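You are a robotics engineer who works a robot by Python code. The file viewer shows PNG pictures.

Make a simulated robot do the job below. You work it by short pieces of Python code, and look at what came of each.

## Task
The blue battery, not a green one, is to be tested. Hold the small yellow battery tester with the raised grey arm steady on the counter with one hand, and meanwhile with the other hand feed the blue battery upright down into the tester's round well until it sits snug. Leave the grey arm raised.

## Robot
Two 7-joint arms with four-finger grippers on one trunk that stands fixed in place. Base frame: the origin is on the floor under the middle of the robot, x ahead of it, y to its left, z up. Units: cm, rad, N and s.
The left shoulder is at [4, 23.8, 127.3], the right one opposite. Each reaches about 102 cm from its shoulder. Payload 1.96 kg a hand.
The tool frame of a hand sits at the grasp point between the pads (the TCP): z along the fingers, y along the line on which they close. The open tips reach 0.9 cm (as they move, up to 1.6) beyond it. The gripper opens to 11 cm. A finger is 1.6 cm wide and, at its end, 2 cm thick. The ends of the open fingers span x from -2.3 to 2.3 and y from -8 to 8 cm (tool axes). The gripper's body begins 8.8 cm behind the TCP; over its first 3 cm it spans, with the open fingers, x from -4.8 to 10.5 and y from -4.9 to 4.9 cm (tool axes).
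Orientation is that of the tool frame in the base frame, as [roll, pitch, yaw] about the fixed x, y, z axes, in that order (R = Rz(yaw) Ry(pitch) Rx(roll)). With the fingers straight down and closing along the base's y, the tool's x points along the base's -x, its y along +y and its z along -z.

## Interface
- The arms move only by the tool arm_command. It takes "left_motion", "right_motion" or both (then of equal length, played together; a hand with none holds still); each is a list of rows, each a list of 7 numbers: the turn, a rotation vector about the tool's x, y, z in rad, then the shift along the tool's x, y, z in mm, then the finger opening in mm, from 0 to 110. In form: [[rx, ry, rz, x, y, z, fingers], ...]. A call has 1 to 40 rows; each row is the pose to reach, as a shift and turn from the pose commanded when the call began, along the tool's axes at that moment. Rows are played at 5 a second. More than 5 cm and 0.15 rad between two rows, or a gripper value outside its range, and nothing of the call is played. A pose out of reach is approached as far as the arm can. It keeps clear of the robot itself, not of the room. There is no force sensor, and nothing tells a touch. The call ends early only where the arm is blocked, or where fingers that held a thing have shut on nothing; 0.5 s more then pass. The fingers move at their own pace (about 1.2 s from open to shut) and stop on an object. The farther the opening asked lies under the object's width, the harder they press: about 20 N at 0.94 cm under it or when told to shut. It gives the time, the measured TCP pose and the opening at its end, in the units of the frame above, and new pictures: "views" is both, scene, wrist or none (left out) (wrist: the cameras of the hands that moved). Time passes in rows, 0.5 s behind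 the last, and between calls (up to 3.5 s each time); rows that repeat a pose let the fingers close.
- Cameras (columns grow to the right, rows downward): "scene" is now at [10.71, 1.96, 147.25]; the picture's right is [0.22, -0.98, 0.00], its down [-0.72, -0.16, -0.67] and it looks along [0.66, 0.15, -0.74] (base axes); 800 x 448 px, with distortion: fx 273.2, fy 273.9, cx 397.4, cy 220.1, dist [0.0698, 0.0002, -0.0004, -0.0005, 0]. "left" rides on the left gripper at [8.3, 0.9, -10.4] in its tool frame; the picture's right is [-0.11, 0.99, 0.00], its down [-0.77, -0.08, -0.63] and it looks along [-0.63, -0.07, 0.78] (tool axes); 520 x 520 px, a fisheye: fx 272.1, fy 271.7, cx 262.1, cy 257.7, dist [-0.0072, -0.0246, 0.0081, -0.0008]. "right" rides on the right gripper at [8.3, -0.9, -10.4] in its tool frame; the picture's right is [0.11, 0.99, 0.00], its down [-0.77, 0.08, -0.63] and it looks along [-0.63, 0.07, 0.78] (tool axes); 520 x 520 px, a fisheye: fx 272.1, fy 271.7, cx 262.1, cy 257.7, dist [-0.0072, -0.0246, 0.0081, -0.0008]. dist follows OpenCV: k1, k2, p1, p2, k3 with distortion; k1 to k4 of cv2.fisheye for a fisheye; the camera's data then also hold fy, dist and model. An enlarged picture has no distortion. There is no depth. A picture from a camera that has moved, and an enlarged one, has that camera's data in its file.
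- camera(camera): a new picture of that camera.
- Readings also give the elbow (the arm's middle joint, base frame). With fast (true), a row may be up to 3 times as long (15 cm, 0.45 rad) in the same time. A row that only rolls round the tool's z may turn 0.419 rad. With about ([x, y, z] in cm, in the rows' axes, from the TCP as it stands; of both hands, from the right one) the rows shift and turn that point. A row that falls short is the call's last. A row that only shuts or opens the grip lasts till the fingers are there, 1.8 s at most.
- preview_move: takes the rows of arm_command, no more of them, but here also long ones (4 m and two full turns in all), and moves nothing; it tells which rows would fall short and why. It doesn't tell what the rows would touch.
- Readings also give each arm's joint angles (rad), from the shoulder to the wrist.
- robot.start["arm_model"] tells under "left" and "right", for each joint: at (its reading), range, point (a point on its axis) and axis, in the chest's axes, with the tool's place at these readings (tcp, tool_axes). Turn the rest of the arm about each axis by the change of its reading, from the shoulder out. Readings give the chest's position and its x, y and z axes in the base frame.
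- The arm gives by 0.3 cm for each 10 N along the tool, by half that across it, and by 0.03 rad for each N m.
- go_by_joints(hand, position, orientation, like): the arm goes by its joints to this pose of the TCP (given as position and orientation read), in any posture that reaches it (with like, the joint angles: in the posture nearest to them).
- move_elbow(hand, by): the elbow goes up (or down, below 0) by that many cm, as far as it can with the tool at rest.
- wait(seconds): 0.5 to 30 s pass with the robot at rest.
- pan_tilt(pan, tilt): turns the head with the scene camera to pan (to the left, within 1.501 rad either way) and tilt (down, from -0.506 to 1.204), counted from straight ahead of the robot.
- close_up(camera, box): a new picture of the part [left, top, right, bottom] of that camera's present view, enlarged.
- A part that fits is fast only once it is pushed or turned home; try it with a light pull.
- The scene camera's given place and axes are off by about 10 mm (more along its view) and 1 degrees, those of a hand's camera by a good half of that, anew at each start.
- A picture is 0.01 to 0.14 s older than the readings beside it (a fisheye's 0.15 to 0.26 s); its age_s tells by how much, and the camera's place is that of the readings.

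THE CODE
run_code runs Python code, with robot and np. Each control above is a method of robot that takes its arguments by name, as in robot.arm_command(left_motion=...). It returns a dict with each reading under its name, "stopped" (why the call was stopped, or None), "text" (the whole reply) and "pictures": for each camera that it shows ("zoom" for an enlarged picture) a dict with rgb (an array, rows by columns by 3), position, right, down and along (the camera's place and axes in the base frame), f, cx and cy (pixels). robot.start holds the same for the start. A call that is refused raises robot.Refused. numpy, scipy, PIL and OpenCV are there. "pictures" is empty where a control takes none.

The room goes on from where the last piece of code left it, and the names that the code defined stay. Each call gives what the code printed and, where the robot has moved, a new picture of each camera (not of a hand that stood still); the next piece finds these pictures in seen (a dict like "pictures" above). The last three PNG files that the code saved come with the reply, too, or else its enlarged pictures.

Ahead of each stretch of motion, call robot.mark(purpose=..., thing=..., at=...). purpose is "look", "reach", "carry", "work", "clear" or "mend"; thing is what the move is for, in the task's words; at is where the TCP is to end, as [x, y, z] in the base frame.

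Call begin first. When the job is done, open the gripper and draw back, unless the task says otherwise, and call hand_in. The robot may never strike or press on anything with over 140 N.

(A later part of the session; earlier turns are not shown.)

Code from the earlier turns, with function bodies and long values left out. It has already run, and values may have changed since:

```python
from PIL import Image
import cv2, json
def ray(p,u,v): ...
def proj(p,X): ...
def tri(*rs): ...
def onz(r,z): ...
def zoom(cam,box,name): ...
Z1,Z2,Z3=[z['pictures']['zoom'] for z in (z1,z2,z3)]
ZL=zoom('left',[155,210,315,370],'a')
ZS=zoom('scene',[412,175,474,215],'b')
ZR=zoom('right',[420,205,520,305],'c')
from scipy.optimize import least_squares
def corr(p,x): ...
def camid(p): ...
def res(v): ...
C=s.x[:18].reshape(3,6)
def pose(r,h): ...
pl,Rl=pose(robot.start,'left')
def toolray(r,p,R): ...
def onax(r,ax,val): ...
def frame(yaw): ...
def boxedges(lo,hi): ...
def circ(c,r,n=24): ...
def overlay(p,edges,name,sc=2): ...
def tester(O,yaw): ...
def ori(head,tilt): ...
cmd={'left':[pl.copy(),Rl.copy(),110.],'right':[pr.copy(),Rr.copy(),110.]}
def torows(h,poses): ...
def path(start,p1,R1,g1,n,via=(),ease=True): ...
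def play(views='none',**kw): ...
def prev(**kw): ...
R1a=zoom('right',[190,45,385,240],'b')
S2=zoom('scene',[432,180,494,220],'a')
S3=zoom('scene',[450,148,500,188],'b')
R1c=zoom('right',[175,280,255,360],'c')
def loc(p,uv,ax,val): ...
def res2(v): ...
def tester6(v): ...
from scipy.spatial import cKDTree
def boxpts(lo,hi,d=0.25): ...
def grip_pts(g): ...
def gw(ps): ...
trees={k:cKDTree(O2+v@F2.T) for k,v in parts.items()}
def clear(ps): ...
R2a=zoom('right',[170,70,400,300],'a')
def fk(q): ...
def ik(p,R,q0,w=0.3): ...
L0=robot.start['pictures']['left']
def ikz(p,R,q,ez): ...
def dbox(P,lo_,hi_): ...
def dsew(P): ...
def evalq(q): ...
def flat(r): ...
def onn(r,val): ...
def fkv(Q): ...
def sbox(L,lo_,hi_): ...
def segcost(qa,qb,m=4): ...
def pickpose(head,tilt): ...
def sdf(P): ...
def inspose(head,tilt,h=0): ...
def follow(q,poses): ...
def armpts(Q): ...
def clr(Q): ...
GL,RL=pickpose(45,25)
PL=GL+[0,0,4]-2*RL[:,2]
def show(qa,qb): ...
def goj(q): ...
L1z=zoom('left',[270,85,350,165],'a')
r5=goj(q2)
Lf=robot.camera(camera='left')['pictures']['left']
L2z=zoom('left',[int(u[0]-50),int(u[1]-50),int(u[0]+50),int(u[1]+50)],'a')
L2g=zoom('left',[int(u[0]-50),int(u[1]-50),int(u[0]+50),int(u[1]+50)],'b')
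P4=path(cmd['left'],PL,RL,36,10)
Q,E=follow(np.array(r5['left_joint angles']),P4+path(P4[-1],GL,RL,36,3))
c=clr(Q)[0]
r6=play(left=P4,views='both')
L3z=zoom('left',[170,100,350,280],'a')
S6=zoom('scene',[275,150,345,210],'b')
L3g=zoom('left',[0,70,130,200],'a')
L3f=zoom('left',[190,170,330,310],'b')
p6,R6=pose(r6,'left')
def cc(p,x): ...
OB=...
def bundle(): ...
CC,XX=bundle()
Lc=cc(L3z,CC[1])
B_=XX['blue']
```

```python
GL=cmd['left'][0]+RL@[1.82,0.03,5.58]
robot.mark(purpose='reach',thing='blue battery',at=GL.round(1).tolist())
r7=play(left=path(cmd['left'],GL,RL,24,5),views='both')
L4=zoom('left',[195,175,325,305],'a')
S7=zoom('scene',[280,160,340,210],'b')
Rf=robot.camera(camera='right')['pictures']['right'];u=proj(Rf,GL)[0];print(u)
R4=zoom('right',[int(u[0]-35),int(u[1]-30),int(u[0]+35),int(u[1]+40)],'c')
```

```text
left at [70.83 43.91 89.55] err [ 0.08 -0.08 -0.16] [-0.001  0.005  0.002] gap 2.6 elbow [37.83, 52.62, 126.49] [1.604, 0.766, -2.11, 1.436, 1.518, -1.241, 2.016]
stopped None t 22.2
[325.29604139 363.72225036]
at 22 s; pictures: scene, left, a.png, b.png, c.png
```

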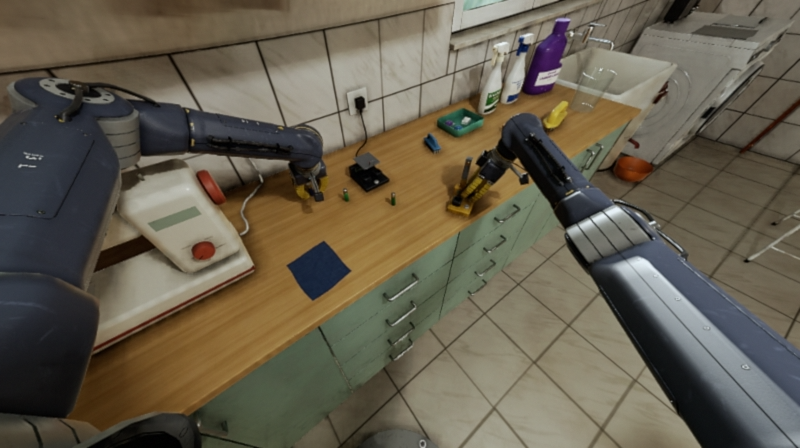

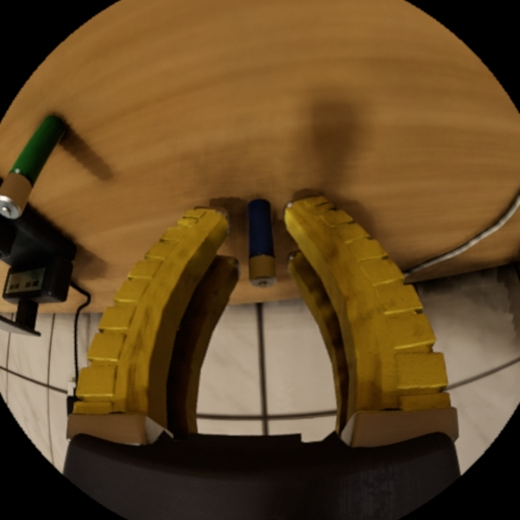

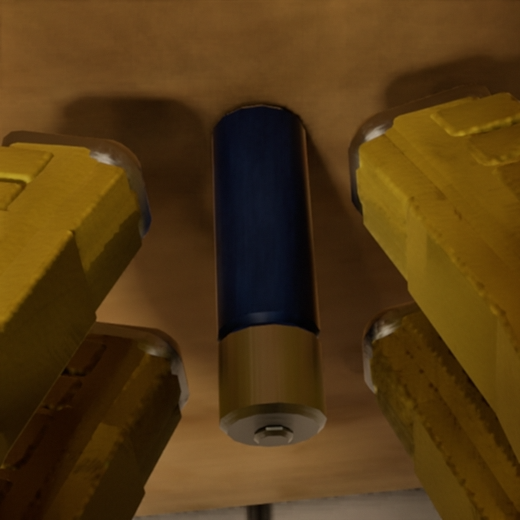

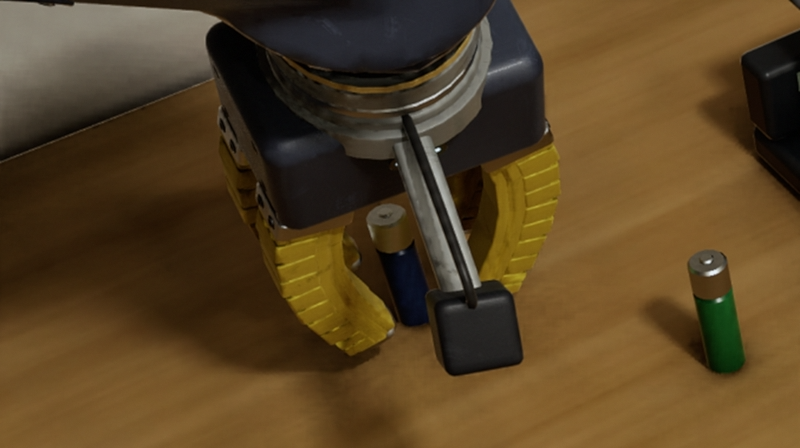

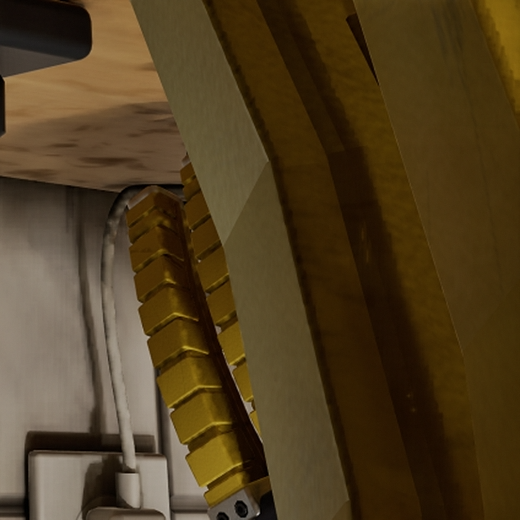

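```python
p7,R7=pose(r7,'left')
rd=robot.camera(camera='left');print(rd.get('left_position'),rd.get('left_finger_gap'),L4['position'],r7['pictures']['left']['position'])
OB['blue'].append((1,L4,273,439));OB['g1'].append((1,rd['pictures']['left'],7.5,208))
CC,XX=bundle()
def camtool(p):
    # tool pose from the picture's nominal camera pose
    B0=np.stack([L0['right'],L0['down'],L0['along']],1);B=np.stack([p['right'],p['down'],p['along']],1)
    R=B@B0.T@Rl;return p['position']-R@(Rl.T@(L0['position']-pl)),R
pt,Rt=camtool(L4);print(pt)
for x_ in (np.zeros(6),CC[1]):
    pp=cc(L4,x_)
    T=tri(ray(pp,273,439),ray(cc(L3f,x_),266.5,134));print('top',T,(Rt.T@(T[0]-pt)).round(2))
    for nme,a in [('near+',(353,145)),('near+ far',(351,200)),('far+',(364,342)),('far+ far',(364,385)),('near-',(136,166)),('near- far',(150,222)),('far-',(181,360)),('far- far',(188,398))]:
        r=toolray(ray(pp,*a),pt,Rt);print(nme,onax(r,2,.5),onax(r,2,.8))
    a_,b_=ray(pp,219,420)[1],ray(pp,326,415)[1];ang=np.arccos(a_@b_)
    for D in (1.4,1.45): print(D,(Rt.T@(pp['position']+(a_+b_)/np.linalg.norm(a_+b_)*D/2/np.sin(ang/2)-pt)).round(2))
print('blue in tool',Rt.T@(XX['blue']-pt))
```

```text
None None [61.8  36.15 95.56] [61.8  36.15 95.56]
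[[ 1.000e-01 -1.450e-01 -1.497e+00  7.000e-03 -1.000e-03  8.000e-03]
 [ 4.850e-01  1.390e-01  1.970e-01  6.000e-03 -9.000e-03  3.000e-03]
 [-4.740e-01 -2.300e-01 -9.800e-02  3.000e-03  1.300e-02  3.000e-03]] 41.8
blue [71.37 45.03 90.89] [0.14 0.11 0.18]
g1 [71.52 32.77 90.75] [0.12 0.11 0.17]
g2 [72.91 17.25 90.6 ] [0.12 0.13 0.17]
go [80.95 25.22 87.71] [0.13 0.12 0.18]
test0 [74.99  1.03 88.05] [0.19 0.19 0.27]
test [74.71 -6.05 88.05] [0.18 0.17 0.25]
con [81.23 -3.98 99.29] [0.2  0.2  0.22]
well [75.52 -2.97 89.67] [0.17 0.19 0.24]
[70.78424487 43.75058549 89.70990497]
top (array([72.04, 45.16, 90.5 ]), [0.11, 0.11]) [-2.04  0.11  0.07]
near+ [2.24 1.37 0.5 ] [2.08 1.38 0.8 ]
near+ far [1.5  1.31 0.5 ] [1.31 1.32 0.8 ]
far+ [-0.76  1.36  0.5 ] [-1.01  1.37  0.8 ]
far+ far [-1.54  1.32  0.5 ] [-1.81  1.33  0.8 ]
near- [ 2.24 -1.2   0.5 ] [ 2.07 -1.26  0.8 ]
near- far [ 1.44 -1.17  0.5 ] [ 1.26 -1.23  0.8 ]
far- [-0.81 -1.15  0.5 ] [-1.06 -1.21  0.8 ]
far- far [-1.52 -1.16  0.5 ] [-1.79 -1.22  0.8 ]
1.4 [-1.12  0.07 -0.45]
1.45 [-1.45  0.04 -0.1 ]
top (array([71.92, 45.5 , 90.5 ]), [0.11, 0.11]) [-2.18  0.43  0.14]
near+ [2.08 1.73 0.5 ] [1.92 1.74 0.8 ]
near+ far [1.35 1.66 0.5 ] [1.16 1.67 0.8 ]
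far+ [-0.87  1.69  0.5 ] [-1.12  1.7   0.8 ]
far+ far [-1.64  1.65  0.5 ] [-1.91  1.66  0.8 ]
near- [ 2.09 -0.82  0.5 ] [ 1.93 -0.88  0.8 ]
near- far [ 1.31 -0.8   0.5 ] [ 1.12 -0.86  0.8 ]
far- [-0.91 -0.79  0.5 ] [-1.16 -0.85  0.8 ]
far- far [-1.61 -0.81  0.5 ] [-1.88 -0.87  0.8 ]
1.4 [-1.33  0.41 -0.33]
1.45 [-1.66  0.38  0.02]
blue in tool [-1.69705459  0.4908801  -0.51706975]
at 22 s; pictures: none, as the robot has not moved
```

```python
def nomtool(p):
    q=dict(p);q['position']=np.array([8.3,.9,-10.4])
    for k in('right','down','along'): q[k]=Rl.T@L0[k]
    return q
a1=ray(nomtool(L3f),266.5,134);a2=ray(nomtool(L4),273,439)
print('by commanded step',tri((a1[0]-[1.82,.03,5.58],a1[1]),a2),'by readings',R7.T@(p7-p6),tri((a1[0]-R7.T@(p7-p6),a1[1]),a2))
G7=zoom('scene',[332,184,360,204],'g')
def crop(p,box,sc): return cv2.resize(p['rgb'][box[1]:box[3],box[0]:box[2]],None,fx=sc,fy=sc,interpolation=cv2.INTER_CUBIC)
from scipy.ndimage import map_coordinates,gaussian_filter1d
def prof(p,top,z0,z1):
    v=top-p['position'];s=np.cross(v,[0,0,1]);s/=np.linalg.norm(s);ts=np.arange(-1.5,1.5,.01);out=[]
    for z in np.linspace(z0,z1,15):
        u=proj(p,top-[0,0,z]+ts[:,None]*s);out.append([map_coordinates(p['rgb'][...,c].astype(float),[u[:,1],u[:,0]],order=1) for c in range(3)])
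    return ts,np.mean(out,0)
for nme,p,top in [('G7',cc(G7,CC[0]),XX['g1']),('L2g',L2g,np.array([71.9,32.8,90.5])),('ZR',ZR,np.array([72.09,32.85,90.33])),('L2z',L2z,np.array([72,45.15,90.45])),('S6',corr(S6,C[0]),np.array([71.93,45.15,90.43]))]:
    ts,P=prof(p,top,2.5,3.5);g=gaussian_filter1d(P[0],2,order=1);print(nme,ts[g.argmin()].round(2),ts[g.argmax()].round(2),(ts[g.argmax()]-ts[g.argmin()]).round(3))
Image.fromarray(np.clip((crop(S7,[300,180,540,380],4)/255.)**.7*300,0,255).astype(np.uint8)).save('a.png')
```

```text
by commanded step (array([-1.53, -0.02, -0.5 ]), [0.04, 0.04]) by readings [ 1.79323842 -0.04411369  5.74709056] (array([-1.64,  0.01, -0.39]), [0.08, 0.08])
G7 -0.7 0.66 1.36
L2g -0.42 0.99 1.41
ZR -0.63 0.74 1.37
L2z -0.78 0.65 1.43
S6 -0.66 0.67 1.33
at 22 s; pictures: g.png, a.png
```

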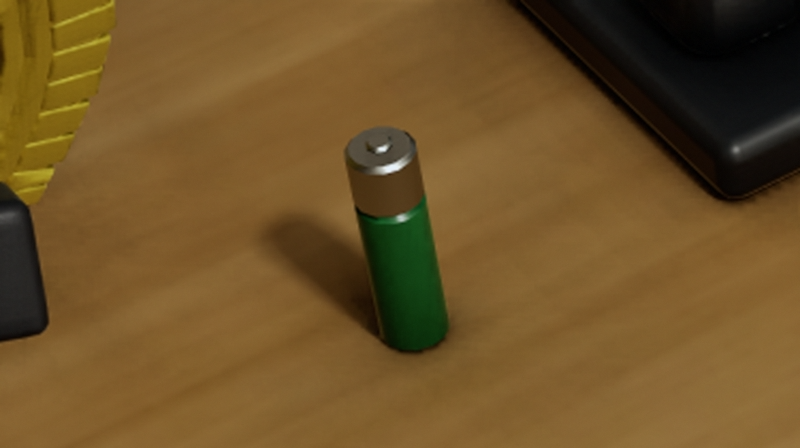

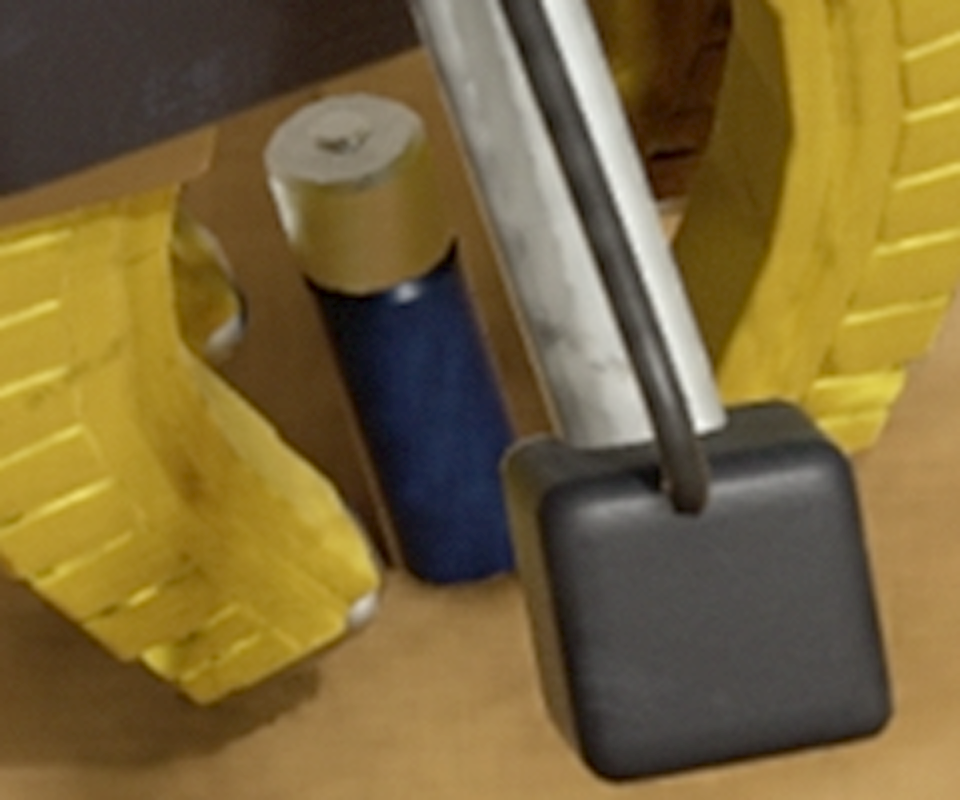

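```python
fv=np.array([np.cos(np.pi/4),np.sin(np.pi/4),0]);FB=frame(45)
top=pt+Rt@[-1.42,0,-.6]
def relray(p,uv,uvtop):
    o,d=ray(p,*uvtop);shift=top-(o+d*((top-o)@d));o2,d2=ray(p,*uv);return o2+shift,d2
for nme,a,b in [('far centre',(358,251),(364,363)),('far near corner',(357,266),(370,330)),('near corner',(392,333),(360,140)),('near centre',(390,313),(351,173))]:
    X,e=tri(relray(S7,a,(386,213.5)),relray(L4,b,(273,439)));print(nme,(FB.T@(X-top)).round(2),(Rt.T@(X-pt)).round(2),e)
```

```text
far centre [-0.27  1.32 -0.9 ] [-0.8   1.32  0.1 ] [0.05, 0.05]
far near corner [-0.41  1.49 -1.34] [-0.49  1.49  0.44] [0.12, 0.12]
near corner [-2.75  1.46 -2.76] [2.23 1.46 0.75] [0.12, 0.12]
near centre [-2.09  1.27 -2.6 ] [1.57 1.27 0.88] [0.03, 0.03]
at 22 s; pictures: none, as the robot has not moved
```

```python
GL=cmd['left'][0]-0.22*fv
robot.mark(purpose='reach',thing='blue battery',at=GL.round(1).tolist())
r8=play(left=[[GL,RL,20],[GL,RL,0]],views='both')
L5=zoom('left',[195,175,325,305],'a')
S8=zoom('scene',[280,160,340,210],'b')
```

```text
left at [70.59 43.89 89.84] err [-0.01  0.05  0.13] [-0.001  0.002  0.001] gap 1.27 elbow [37.7, 52.6, 126.73] [1.606, 0.768, -2.112, 1.447, 1.515, -1.244, 2.026]
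stopped None t 23.1
at 23 s; pictures: scene, left, a.png, b.png
```

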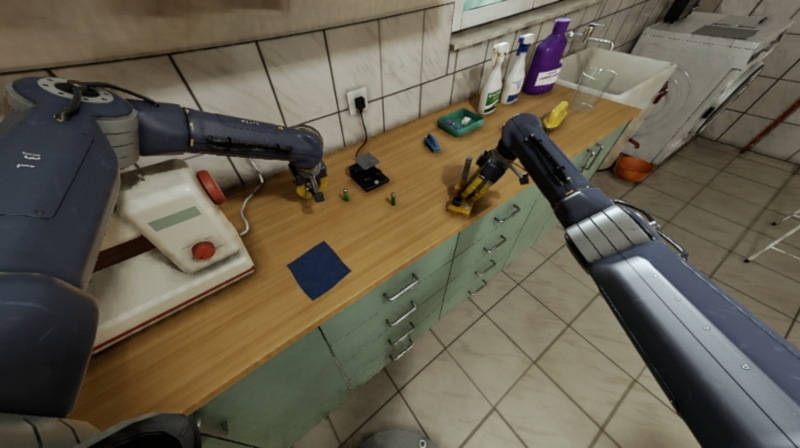

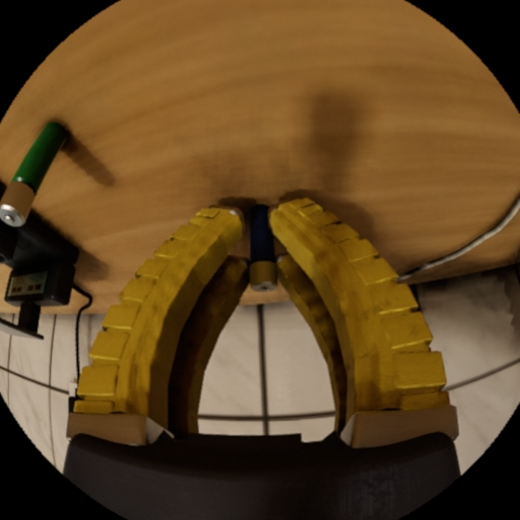

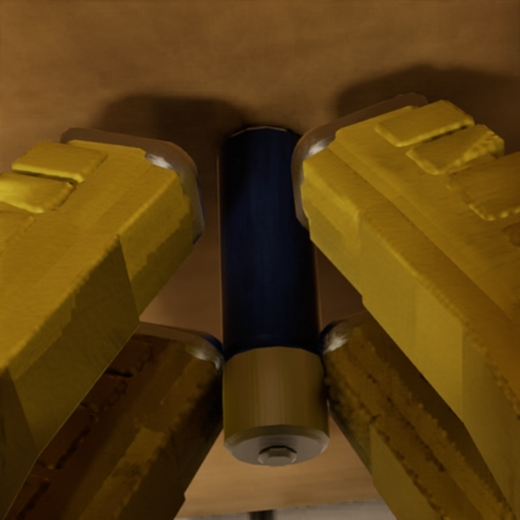

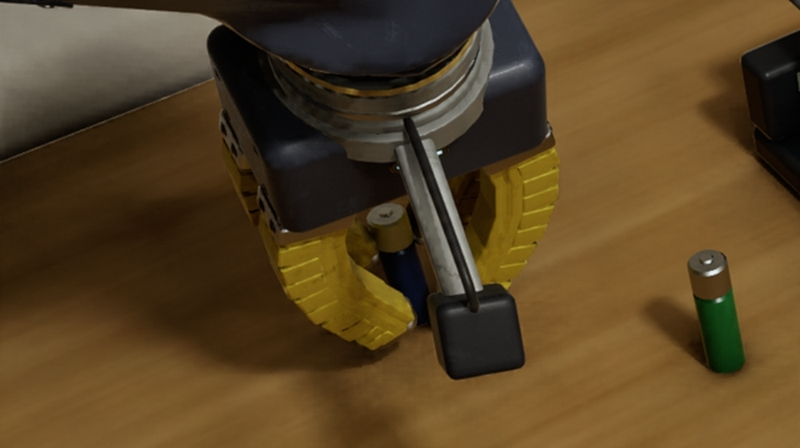

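```python
bot_t=np.array([0.44,0,4.03]);WELL=np.array([75.55,-2.75,89.7])
RI=ori(-80,25);PH=WELL+[0,0,2.2]-RI@bot_t
P5=path([GL,RL,0],PH,RI,0,25,via=[GL+[0,0,13],GL+[-2,-10,12],PH+[-3,11,7]])
down=path(P5[-1],PH-[0,0,4.5],RI,0,4)
Q,E=follow(np.array(r8['left_joint angles']),P5+down);c=clr(Q)[0];print(E,{k:v.min().round(1) for k,v in c.items()})
trees['righthand']=cKDTree(gw([cmd['right'][0],cmd['right'][1],24]))
for ps in P5[1:16:2]: print((ps[0]+ps[1]@bot_t).round(1))
for ps in P5[16:]+down: print((ps[0]+ps[1]@bot_t).round(1),clear([ps[0],ps[1],13]))
prev(left=P5+down)
rows=np.array(torows('left',P5));print(np.linalg.norm(np.diff(rows[:,:3],axis=0),axis=1).max(),np.linalg.norm(np.diff(rows[:,3:6],axis=0),axis=1).max())
```

```text
0.0013568803384689833 {'sew': np.float64(3.5), 'cab': np.float64(5.0), 'cnt': np.float64(2.1), 'self': np.float64(6.3)}
[71.6 44.6 87.6]
[71.6 44.  90. ]
[71.6 42.6 92.5]
[71.5 40.  94.7]
[71.6 35.7 96.3]
[71.7 29.9 97.2]
[72.2 23.1 97.3]
[72.8 15.9 96.9]
[73.2 12.5 96.5] {'base': 15.47, 'disp': 16.12, 'post': 15.81, 'well': 14.82, 'btn': 18.81, 'arm': 15.67, 'righthand': 15.89}
[73.6  9.3 96. ] {'base': 13.31, 'disp': 13.79, 'post': 13.24, 'well': 12.38, 'btn': 16.14, 'arm': 13.08, 'righthand': 12.82}
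[74.   6.5 95.4] {'base': 11.56, 'disp': 11.44, 'post': 10.76, 'well': 10.39, 'btn': 13.81, 'arm': 10.42, 'righthand': 10.05}
[74.3  4.  94.8] {'base': 10.01, 'disp': 9.26, 'post': 8.23, 'well': 8.84, 'btn': 11.86, 'arm': 7.83, 'righthand': 7.63}
[74.7  1.9 94.1] {'base': 8.61, 'disp': 7.59, 'post': 6.09, 'well': 7.48, 'btn': 10.27, 'arm': 5.7, 'righthand': 5.57}
[75.   0.2 93.4] {'base': 7.41, 'disp': 6.34, 'post': 4.47, 'well': 6.22, 'btn': 9.0, 'arm': 4.12, 'righthand': 3.9}
[75.2 -1.1 92.8] {'base': 6.53, 'disp': 5.31, 'post': 3.43, 'well': 5.17, 'btn': 7.94, 'arm': 2.99, 'righthand': 2.55}
[75.4 -2.1 92.3] {'base': 5.93, 'disp': 4.45, 'post': 2.78, 'well': 4.34, 'btn': 7.1, 'arm': 2.15, 'righthand': 1.53}
[75.6 -2.8 91.9] {'base': 5.51, 'disp': 3.84, 'post': 2.3, 'well': 3.79, 'btn': 6.47, 'arm': 1.57, 'righthand': 0.84}
[75.6 -2.8 91.1] {'base': 4.71, 'disp': 3.28, 'post': 1.82, 'well': 3.05, 'btn': 5.76, 'arm': 1.44, 'righthand': 0.73}
[75.6 -2.8 89.6] {'base': 3.26, 'disp': 2.37, 'post': 1.1, 'well': 1.81, 'btn': 4.42, 'arm': 1.2, 'righthand': 0.6}
[75.6 -2.8 88.2] {'base': 1.82, 'disp': 1.46, 'post': 0.5, 'well': 0.53, 'btn': 3.1, 'arm': 0.97, 'righthand': 0.35}
[75.6 -2.8 87.4] {'base': 1.02, 'disp': 1.01, 'post': 0.39, 'well': 0.09, 'btn': 2.39, 'arm': 0.98, 'righthand': 0.08}
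every row is in reach
0.12207130295204308 34.85801086307744
at 23 s; pictures: scene
```

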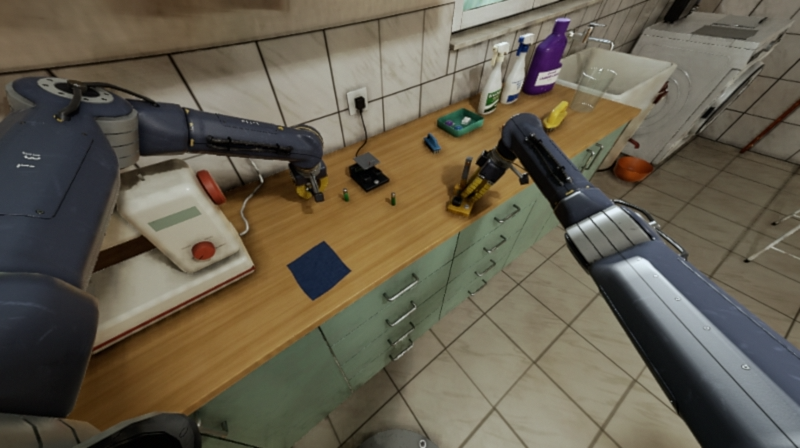

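```python
S9=zoom('scene',[420,165,500,220],'s');cS9=cc(S9,CC[0]);ims=[]
for hd in (-70,-60,-50,-40,-25,-10):
    R_=ori(hd,25)
    for zb in (91.9,90,88):
        ps=[np.array([75.65,-2.65,zb])-R_@bot_t,R_,13];print(hd,zb,clear(ps))
    ps=[np.array([75.55,-2.9,90.5])-R_@bot_t,R_,13]
    im=S9['rgb'].copy()
    for z in np.linspace(90.5,95.4,20):
        for u in proj(cS9,[a for a,b in circ([75.55,-2.9,z],.7)]): cv2.circle(im,(int(u[0]),int(u[1])),1,(0,0,255),-1)
    for u in proj(cS9,gw(ps)): cv2.circle(im,(int(u[0]),int(u[1])),1,(0,255,255),-1)
    ims.append(im[:,150:550])
Image.fromarray(np.vstack([np.hstack(ims[:3]),np.hstack(ims[3:])])).save('a.png')
```

```text
-70 91.9 {'base': 5.52, 'disp': 4.12, 'post': 2.25, 'well': 3.86, 'btn': 6.34, 'arm': 1.9, 'righthand': 0.58}
-70 90 {'base': 3.62, 'disp': 2.69, 'post': 1.26, 'well': 2.21, 'btn': 4.63, 'arm': 1.58, 'righthand': 0.39}
-70 88 {'base': 1.63, 'disp': 1.27, 'post': 0.89, 'well': 0.47, 'btn': 2.8, 'arm': 1.53, 'righthand': 0.47}
-60 91.9 {'base': 5.53, 'disp': 4.38, 'post': 2.28, 'well': 3.87, 'btn': 6.16, 'arm': 2.21, 'righthand': 0.27}
-60 90 {'base': 3.64, 'disp': 2.8, 'post': 1.42, 'well': 2.21, 'btn': 4.49, 'arm': 1.89, 'righthand': 0.14}
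-60 88 {'base': 1.65, 'disp': 1.32, 'post': 1.32, 'well': 0.54, 'btn': 2.63, 'arm': 2.14, 'righthand': 0.32}
-50 91.9 {'base': 5.54, 'disp': 4.53, 'post': 2.37, 'well': 3.81, 'btn': 5.98, 'arm': 2.44, 'righthand': 0.14}
-50 90 {'base': 3.65, 'disp': 2.9, 'post': 1.68, 'well': 2.14, 'btn': 4.27, 'arm': 2.22, 'righthand': 0.14}
-50 88 {'base': 1.68, 'disp': 1.43, 'post': 1.68, 'well': 0.56, 'btn': 2.47, 'arm': 2.73, 'righthand': 0.22}
-40 91.9 {'base': 5.54, 'disp': 4.68, 'post': 2.55, 'well': 3.75, 'btn': 5.79, 'arm': 2.71, 'righthand': 0.09}
-40 90 {'base': 3.65, 'disp': 3.01, 'post': 1.98, 'well': 2.02, 'btn': 4.07, 'arm': 2.57, 'righthand': 0.06}
-40 88 {'base': 1.67, 'disp': 1.62, 'post': 1.98, 'well': 0.52, 'btn': 2.37, 'arm': 3.26, 'righthand': 0.06}
-25 91.9 {'base': 5.51, 'disp': 4.91, 'post': 3.01, 'well': 3.74, 'btn': 5.48, 'arm': 3.27, 'righthand': 0.05}
-25 90 {'base': 3.61, 'disp': 3.25, 'post': 2.54, 'well': 1.99, 'btn': 3.76, 'arm': 3.12, 'righthand': 0.05}
-25 88 {'base': 1.62, 'disp': 2.04, 'post': 2.54, 'well': 0.36, 'btn': 1.97, 'arm': 3.86, 'righthand': 0.01}
-10 91.9 {'base': 5.51, 'disp': 5.1, 'post': 3.42, 'well': 3.84, 'btn': 5.22, 'arm': 3.71, 'righthand': 0.07}
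-10 90 {'base': 3.61, 'disp': 3.54, 'post': 3.02, 'well': 2.12, 'btn': 3.46, 'arm': 3.57, 'righthand': 0.04}
-10 88 {'base': 1.61, 'disp': 2.47, 'post': 3.02, 'well': 0.35, 'btn': 1.66, 'arm': 4.15, 'righthand': 0.01}
at 23 s; pictures: s.png, a.png
```

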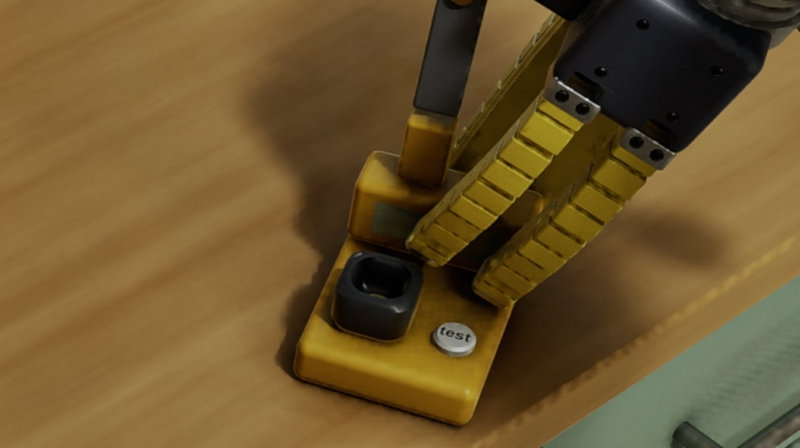

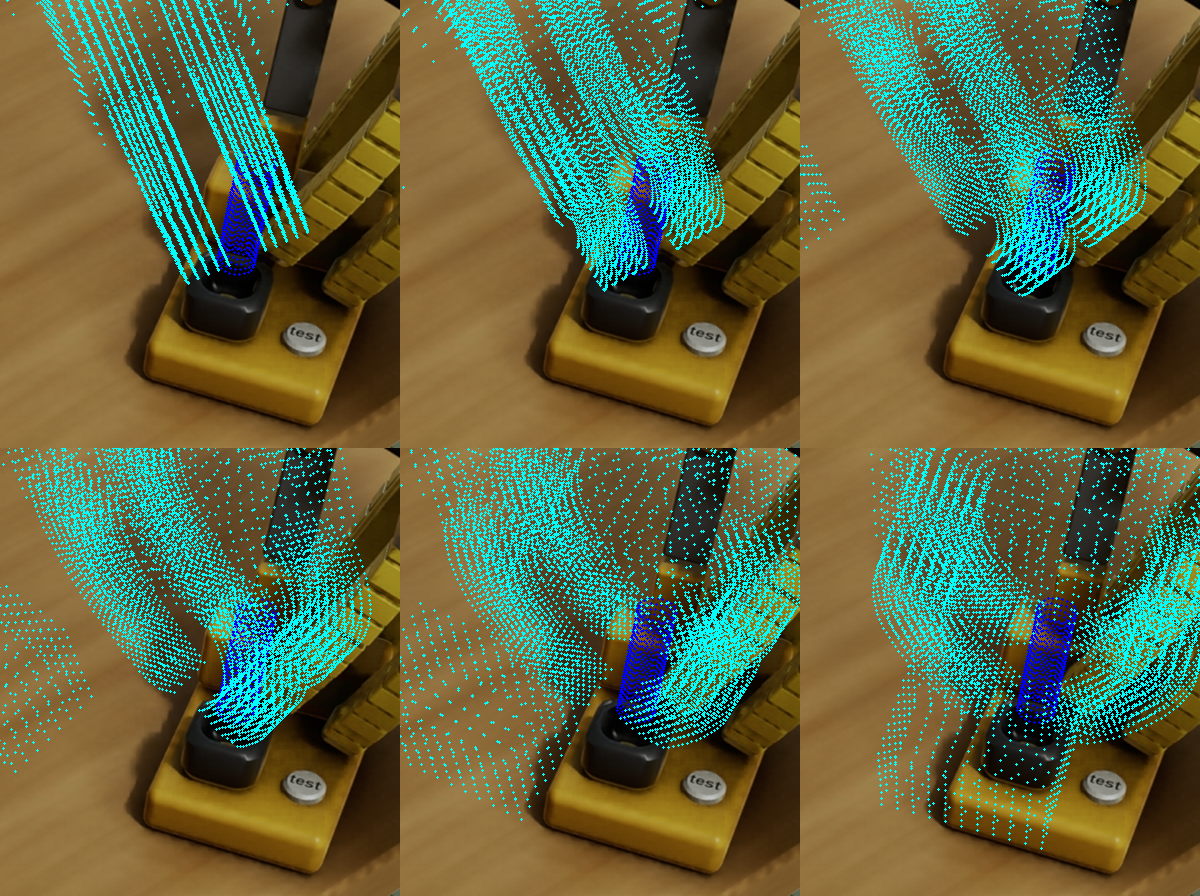

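```python
pr3,Rr3=cmd['right'][:2]
TR=gw([pr3,Rr3,24])
for hd in (-90,-80,-70):
  R_=ori(hd,25)
  for zb in (91.9,90,88):
    ps=[np.array([75.65,-2.65,zb])-R_@bot_t,R_,13];G=gw(ps);d,i=trees['righthand'].query(G);gp=grip_pts(13)
    for m in (gp[:,2]>-8.7,gp[:,2]<=-8.7):
        j=np.where(m)[0][d[m].argmin()];print(hd,zb,d[j].round(2),gp[j].round(1),grip_pts(24)[i[j]].round(1))
S10=zoom('scene',[440,125,545,220],'s');c10=cc(S10,CC[0])
E=boxedges([-2.8,-4.9,-14.5],[2.8,4.9,-8.8])+boxedges([-4.8,-2.5,-15],[-2.8,2.5,-9])
overlay(c10,[(pr3+Rr3@a,pr3+Rr3@b) for a,b in E]+[(a,a+.02) for a in TR[:5040:3]],'a')
LL=dict(Lf);LL['rgb']=Lf['rgb'].copy()
overlay(LL,[(pr3+Rr3@a,pr3+Rr3@b) for a,b in E],'b',6)
Image.open('b.png').crop((0,1000,700,2200)).save('b.png')
```

```text
-90 91.9 1.24 [-2.3 -1.6  1.5] [-2.3  5.4 -4.3]
-90 91.9 5.08 [-4.8  1.5 -9. ] [ -4.8   2.5 -13. ]
-90 90 0.81 [-2.3  1.6  1.5] [-2.3  3.  -2. ]
-90 90 4.38 [-4.8  2.  -9. ] [ -4.8   2.5 -11. ]
-90 88 0.15 [-2.3  2.1  1.6] [-2.3  2.5 -0.3]
-90 88 3.64 [-4.8  2.  -9. ] [-4.8  2.5 -9.5]
-80 91.9 0.88 [-2.3 -1.6  1.5] [-2.3  5.4 -4.3]
-80 91.9 5.21 [-4.8 -1.5 -9. ] [ -4.5   4.5 -15. ]
-80 90 0.65 [-2.3 -1.1  1.2] [-2.3  5.1 -2.7]
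-80 90 4.62 [-4.8  1.  -9. ] [ -4.8   2.5 -11. ]
-80 88 0.38 [-2.3  1.6  1.5] [-2.3  2.8 -0.1]
-80 88 3.92 [-4.8  1.5 -9. ] [-4.8  2.5 -9. ]
-70 91.9 0.58 [-2.3 -1.9  1.6] [-2.3  5.4 -4.3]
-70 91.9 4.91 [-4.8 -2.  -9. ] [ -4.5   4.5 -15. ]
-70 90 0.39 [-2.3 -1.4  1.4] [-2.3  5.1 -2.7]
-70 90 4.76 [-4.8  0.5 -9. ] [ -4.8   2.5 -11. ]
-70 88 0.47 [-2.3 -0.6  0.8] [-2.3  4.5 -1.2]
-70 88 4.12 [-4.8  1.  -9. ] [-4.8  2.5 -9. ]
at 23 s; pictures: s.png, a.png, b.png
```

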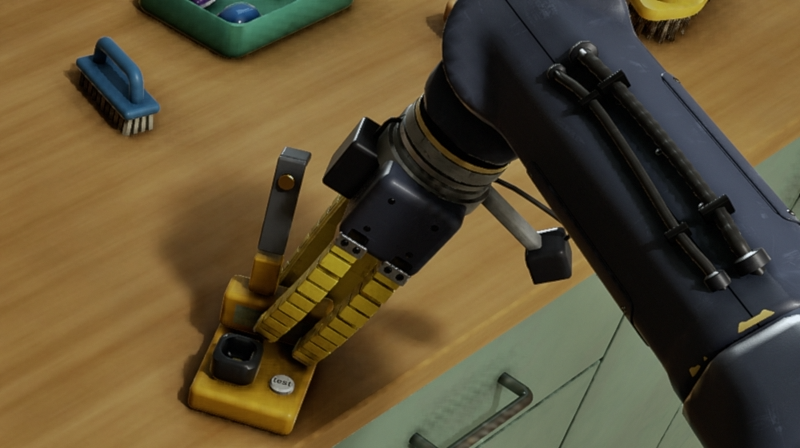

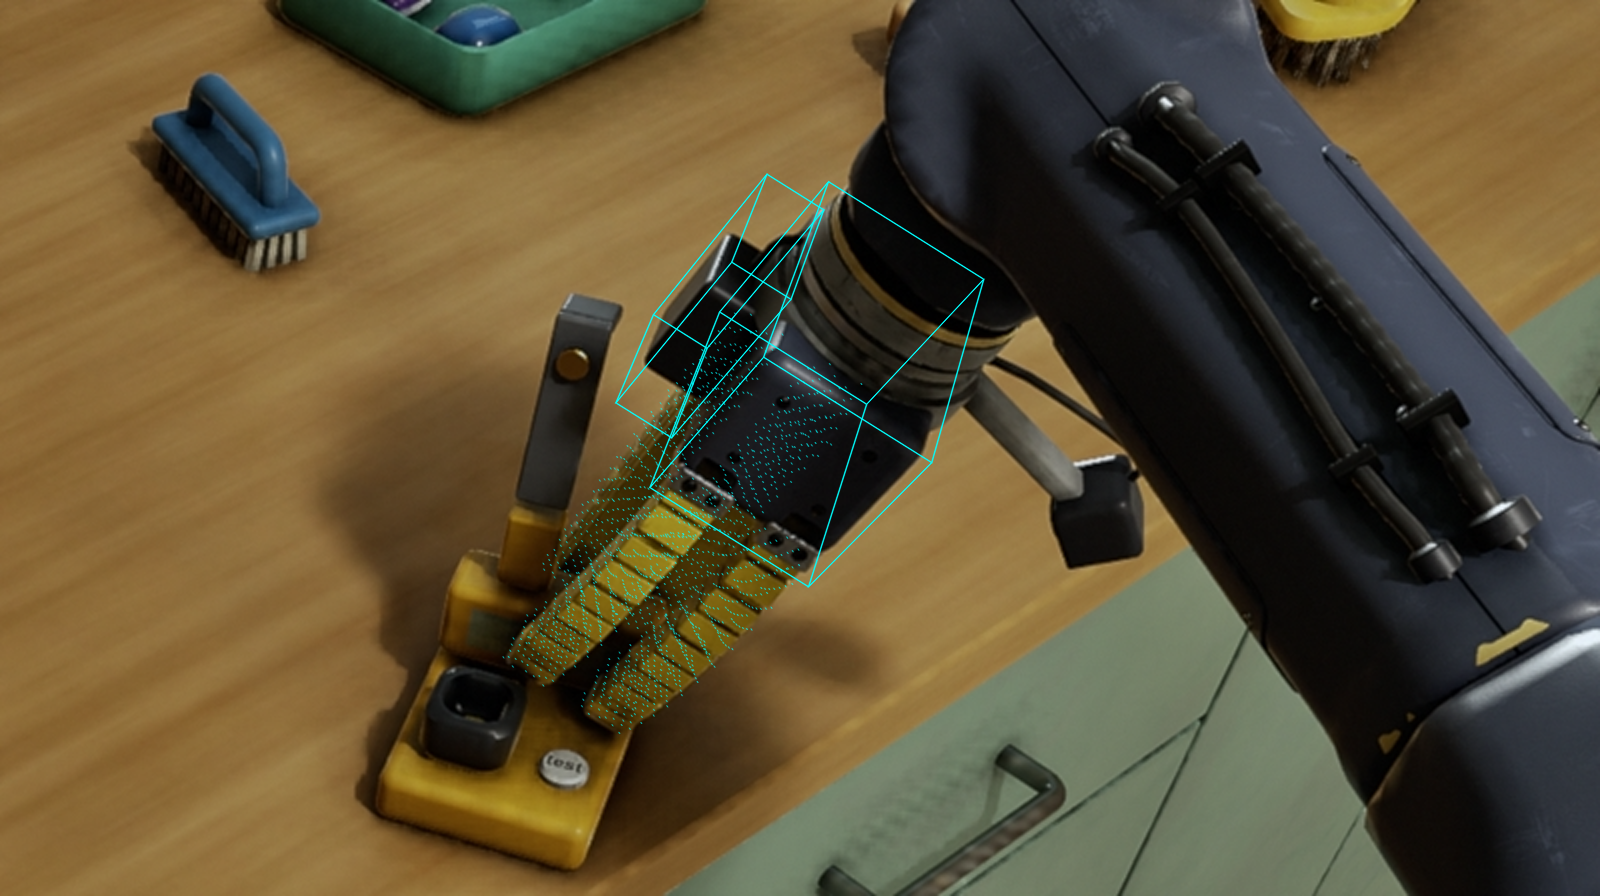

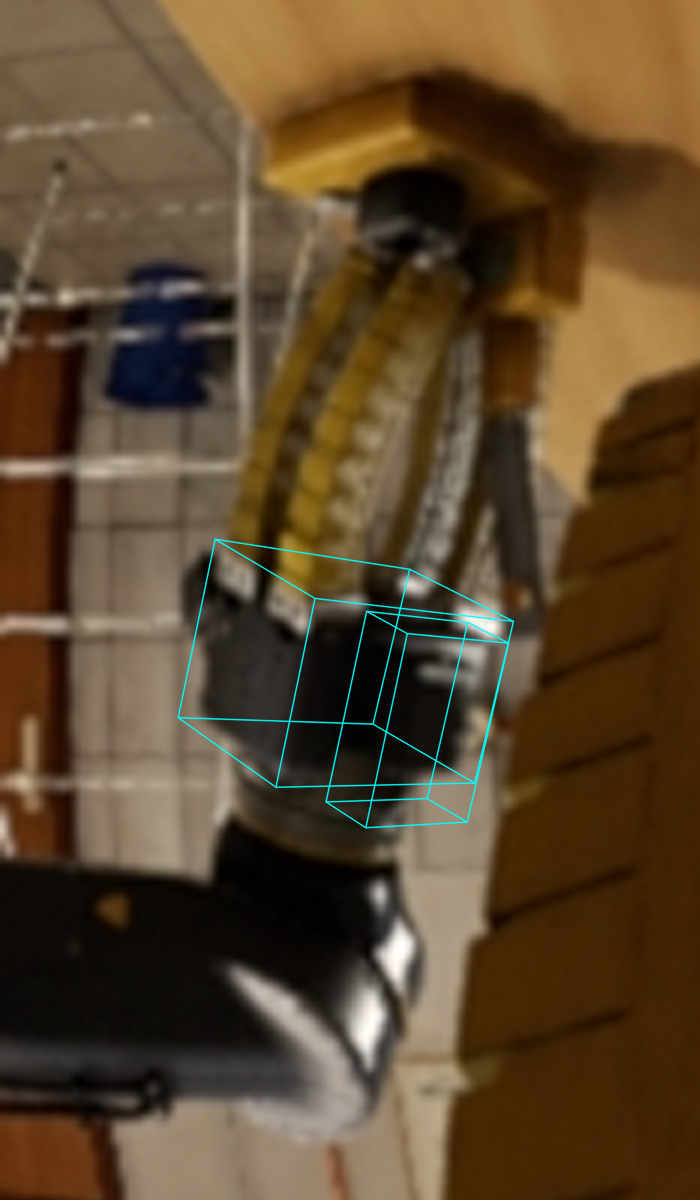

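```python
RI=ori(-75,25);FI=frame(-75);PH=WELL+[0,0,2.2]-0.5*FI[:,0]-RI@bot_t
P5=path([GL,RL,0],PH,RI,0,25,via=[GL+[0,0,13],GL+[-2,-10,12],PH+[-3,11,7]])
robot.mark(purpose='carry',thing='blue battery',at=PH.round(1).tolist())
r9=play(left=P5,views='both')
L6=zoom('left',[195,175,325,305],'a')
L6w=zoom('left',[190,110,330,250],'b')
S11=zoom('scene',[425,170,495,220],'c')
```

```text
left at [75.16 -1.08 95.81] err [ 0.08 -0.07  0.07] [ 0.003 -0.005  0.001] gap 1.27 elbow [47.45, 31.12, 122.29] [1.459, 0.239, -1.669, 1.073, 2.084, -1.206, -0.213]
stopped None t 28.5
at 28 s; pictures: scene, left, a.png, b.png, c.png
```

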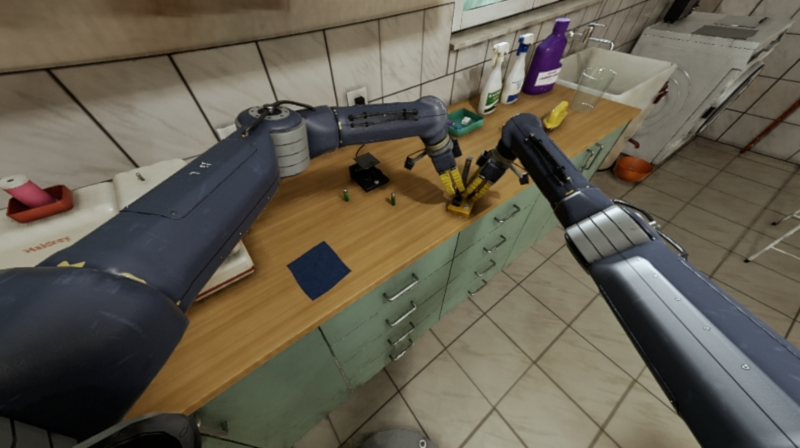

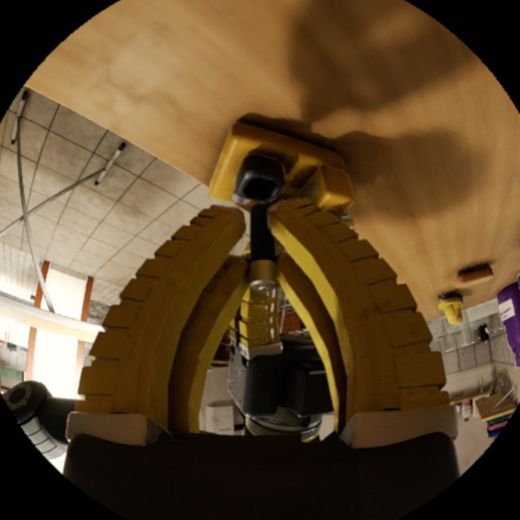

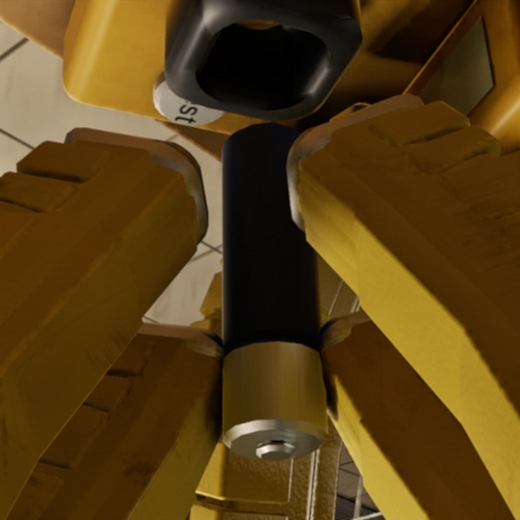

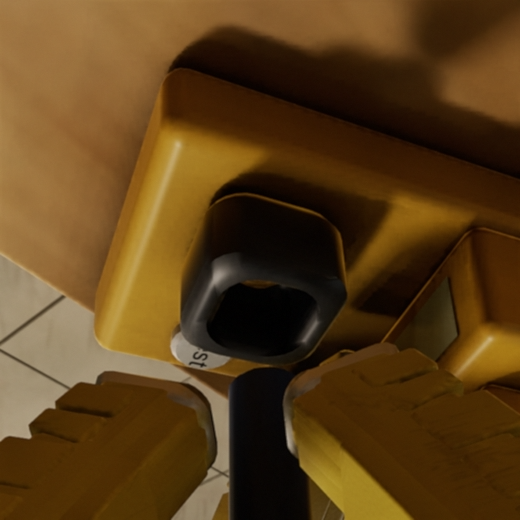

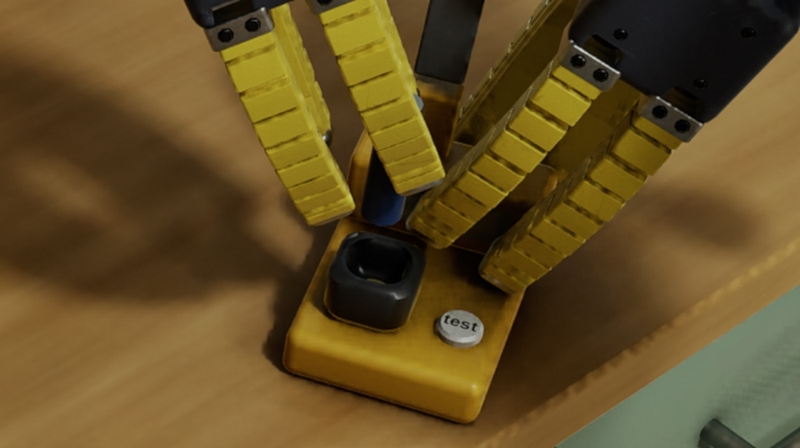

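```python
S12=zoom('scene',[442,183,472,211],'s');L7=zoom('left',[222,155,298,231],'s')
def bright(p): q=dict(p);q['rgb']=np.clip((p['rgb']/255.)**.55*290,0,255).astype(np.uint8);return q
cs=corr(S11,C[0]);cs12=corr(S12,C[0])
W,e=tri(ray(cs,378,260),ray(L6w,262,319));print('well',W,e)
pt,Rt=camtool(L6w);Bb=pt+Rt@bot_t;print('bottom by grip',Bb, proj(L6w,Bb),proj(cs,Bb))
B2,e=tri(ray(cs,383,211),ray(L6w,*proj(L6w,Bb)[0]));print('bottom',B2,e,FI.T@(W-B2))
E=circ(W,1.1)+circ(B2,.7)+circ(B2+[0,0,4.75],.7)
overlay(bright(cs12),E,'a');overlay(bright(L7),E,'b');overlay(bright(L6),E,'c')
```

```text
well [75.43 -2.59 90.1 ] [0.01, 0.01]
bottom by grip [75.21002811 -2.25224044 92.00294863] [[257.46925457 386.07510146]] [[376.5447664  221.27736363]]
bottom [75.32 -2.33 92.15] [0.2, 0.2] [ 0.27961081  0.03895889 -2.05      ]
at 28 s; pictures: a.png, b.png, c.png
```

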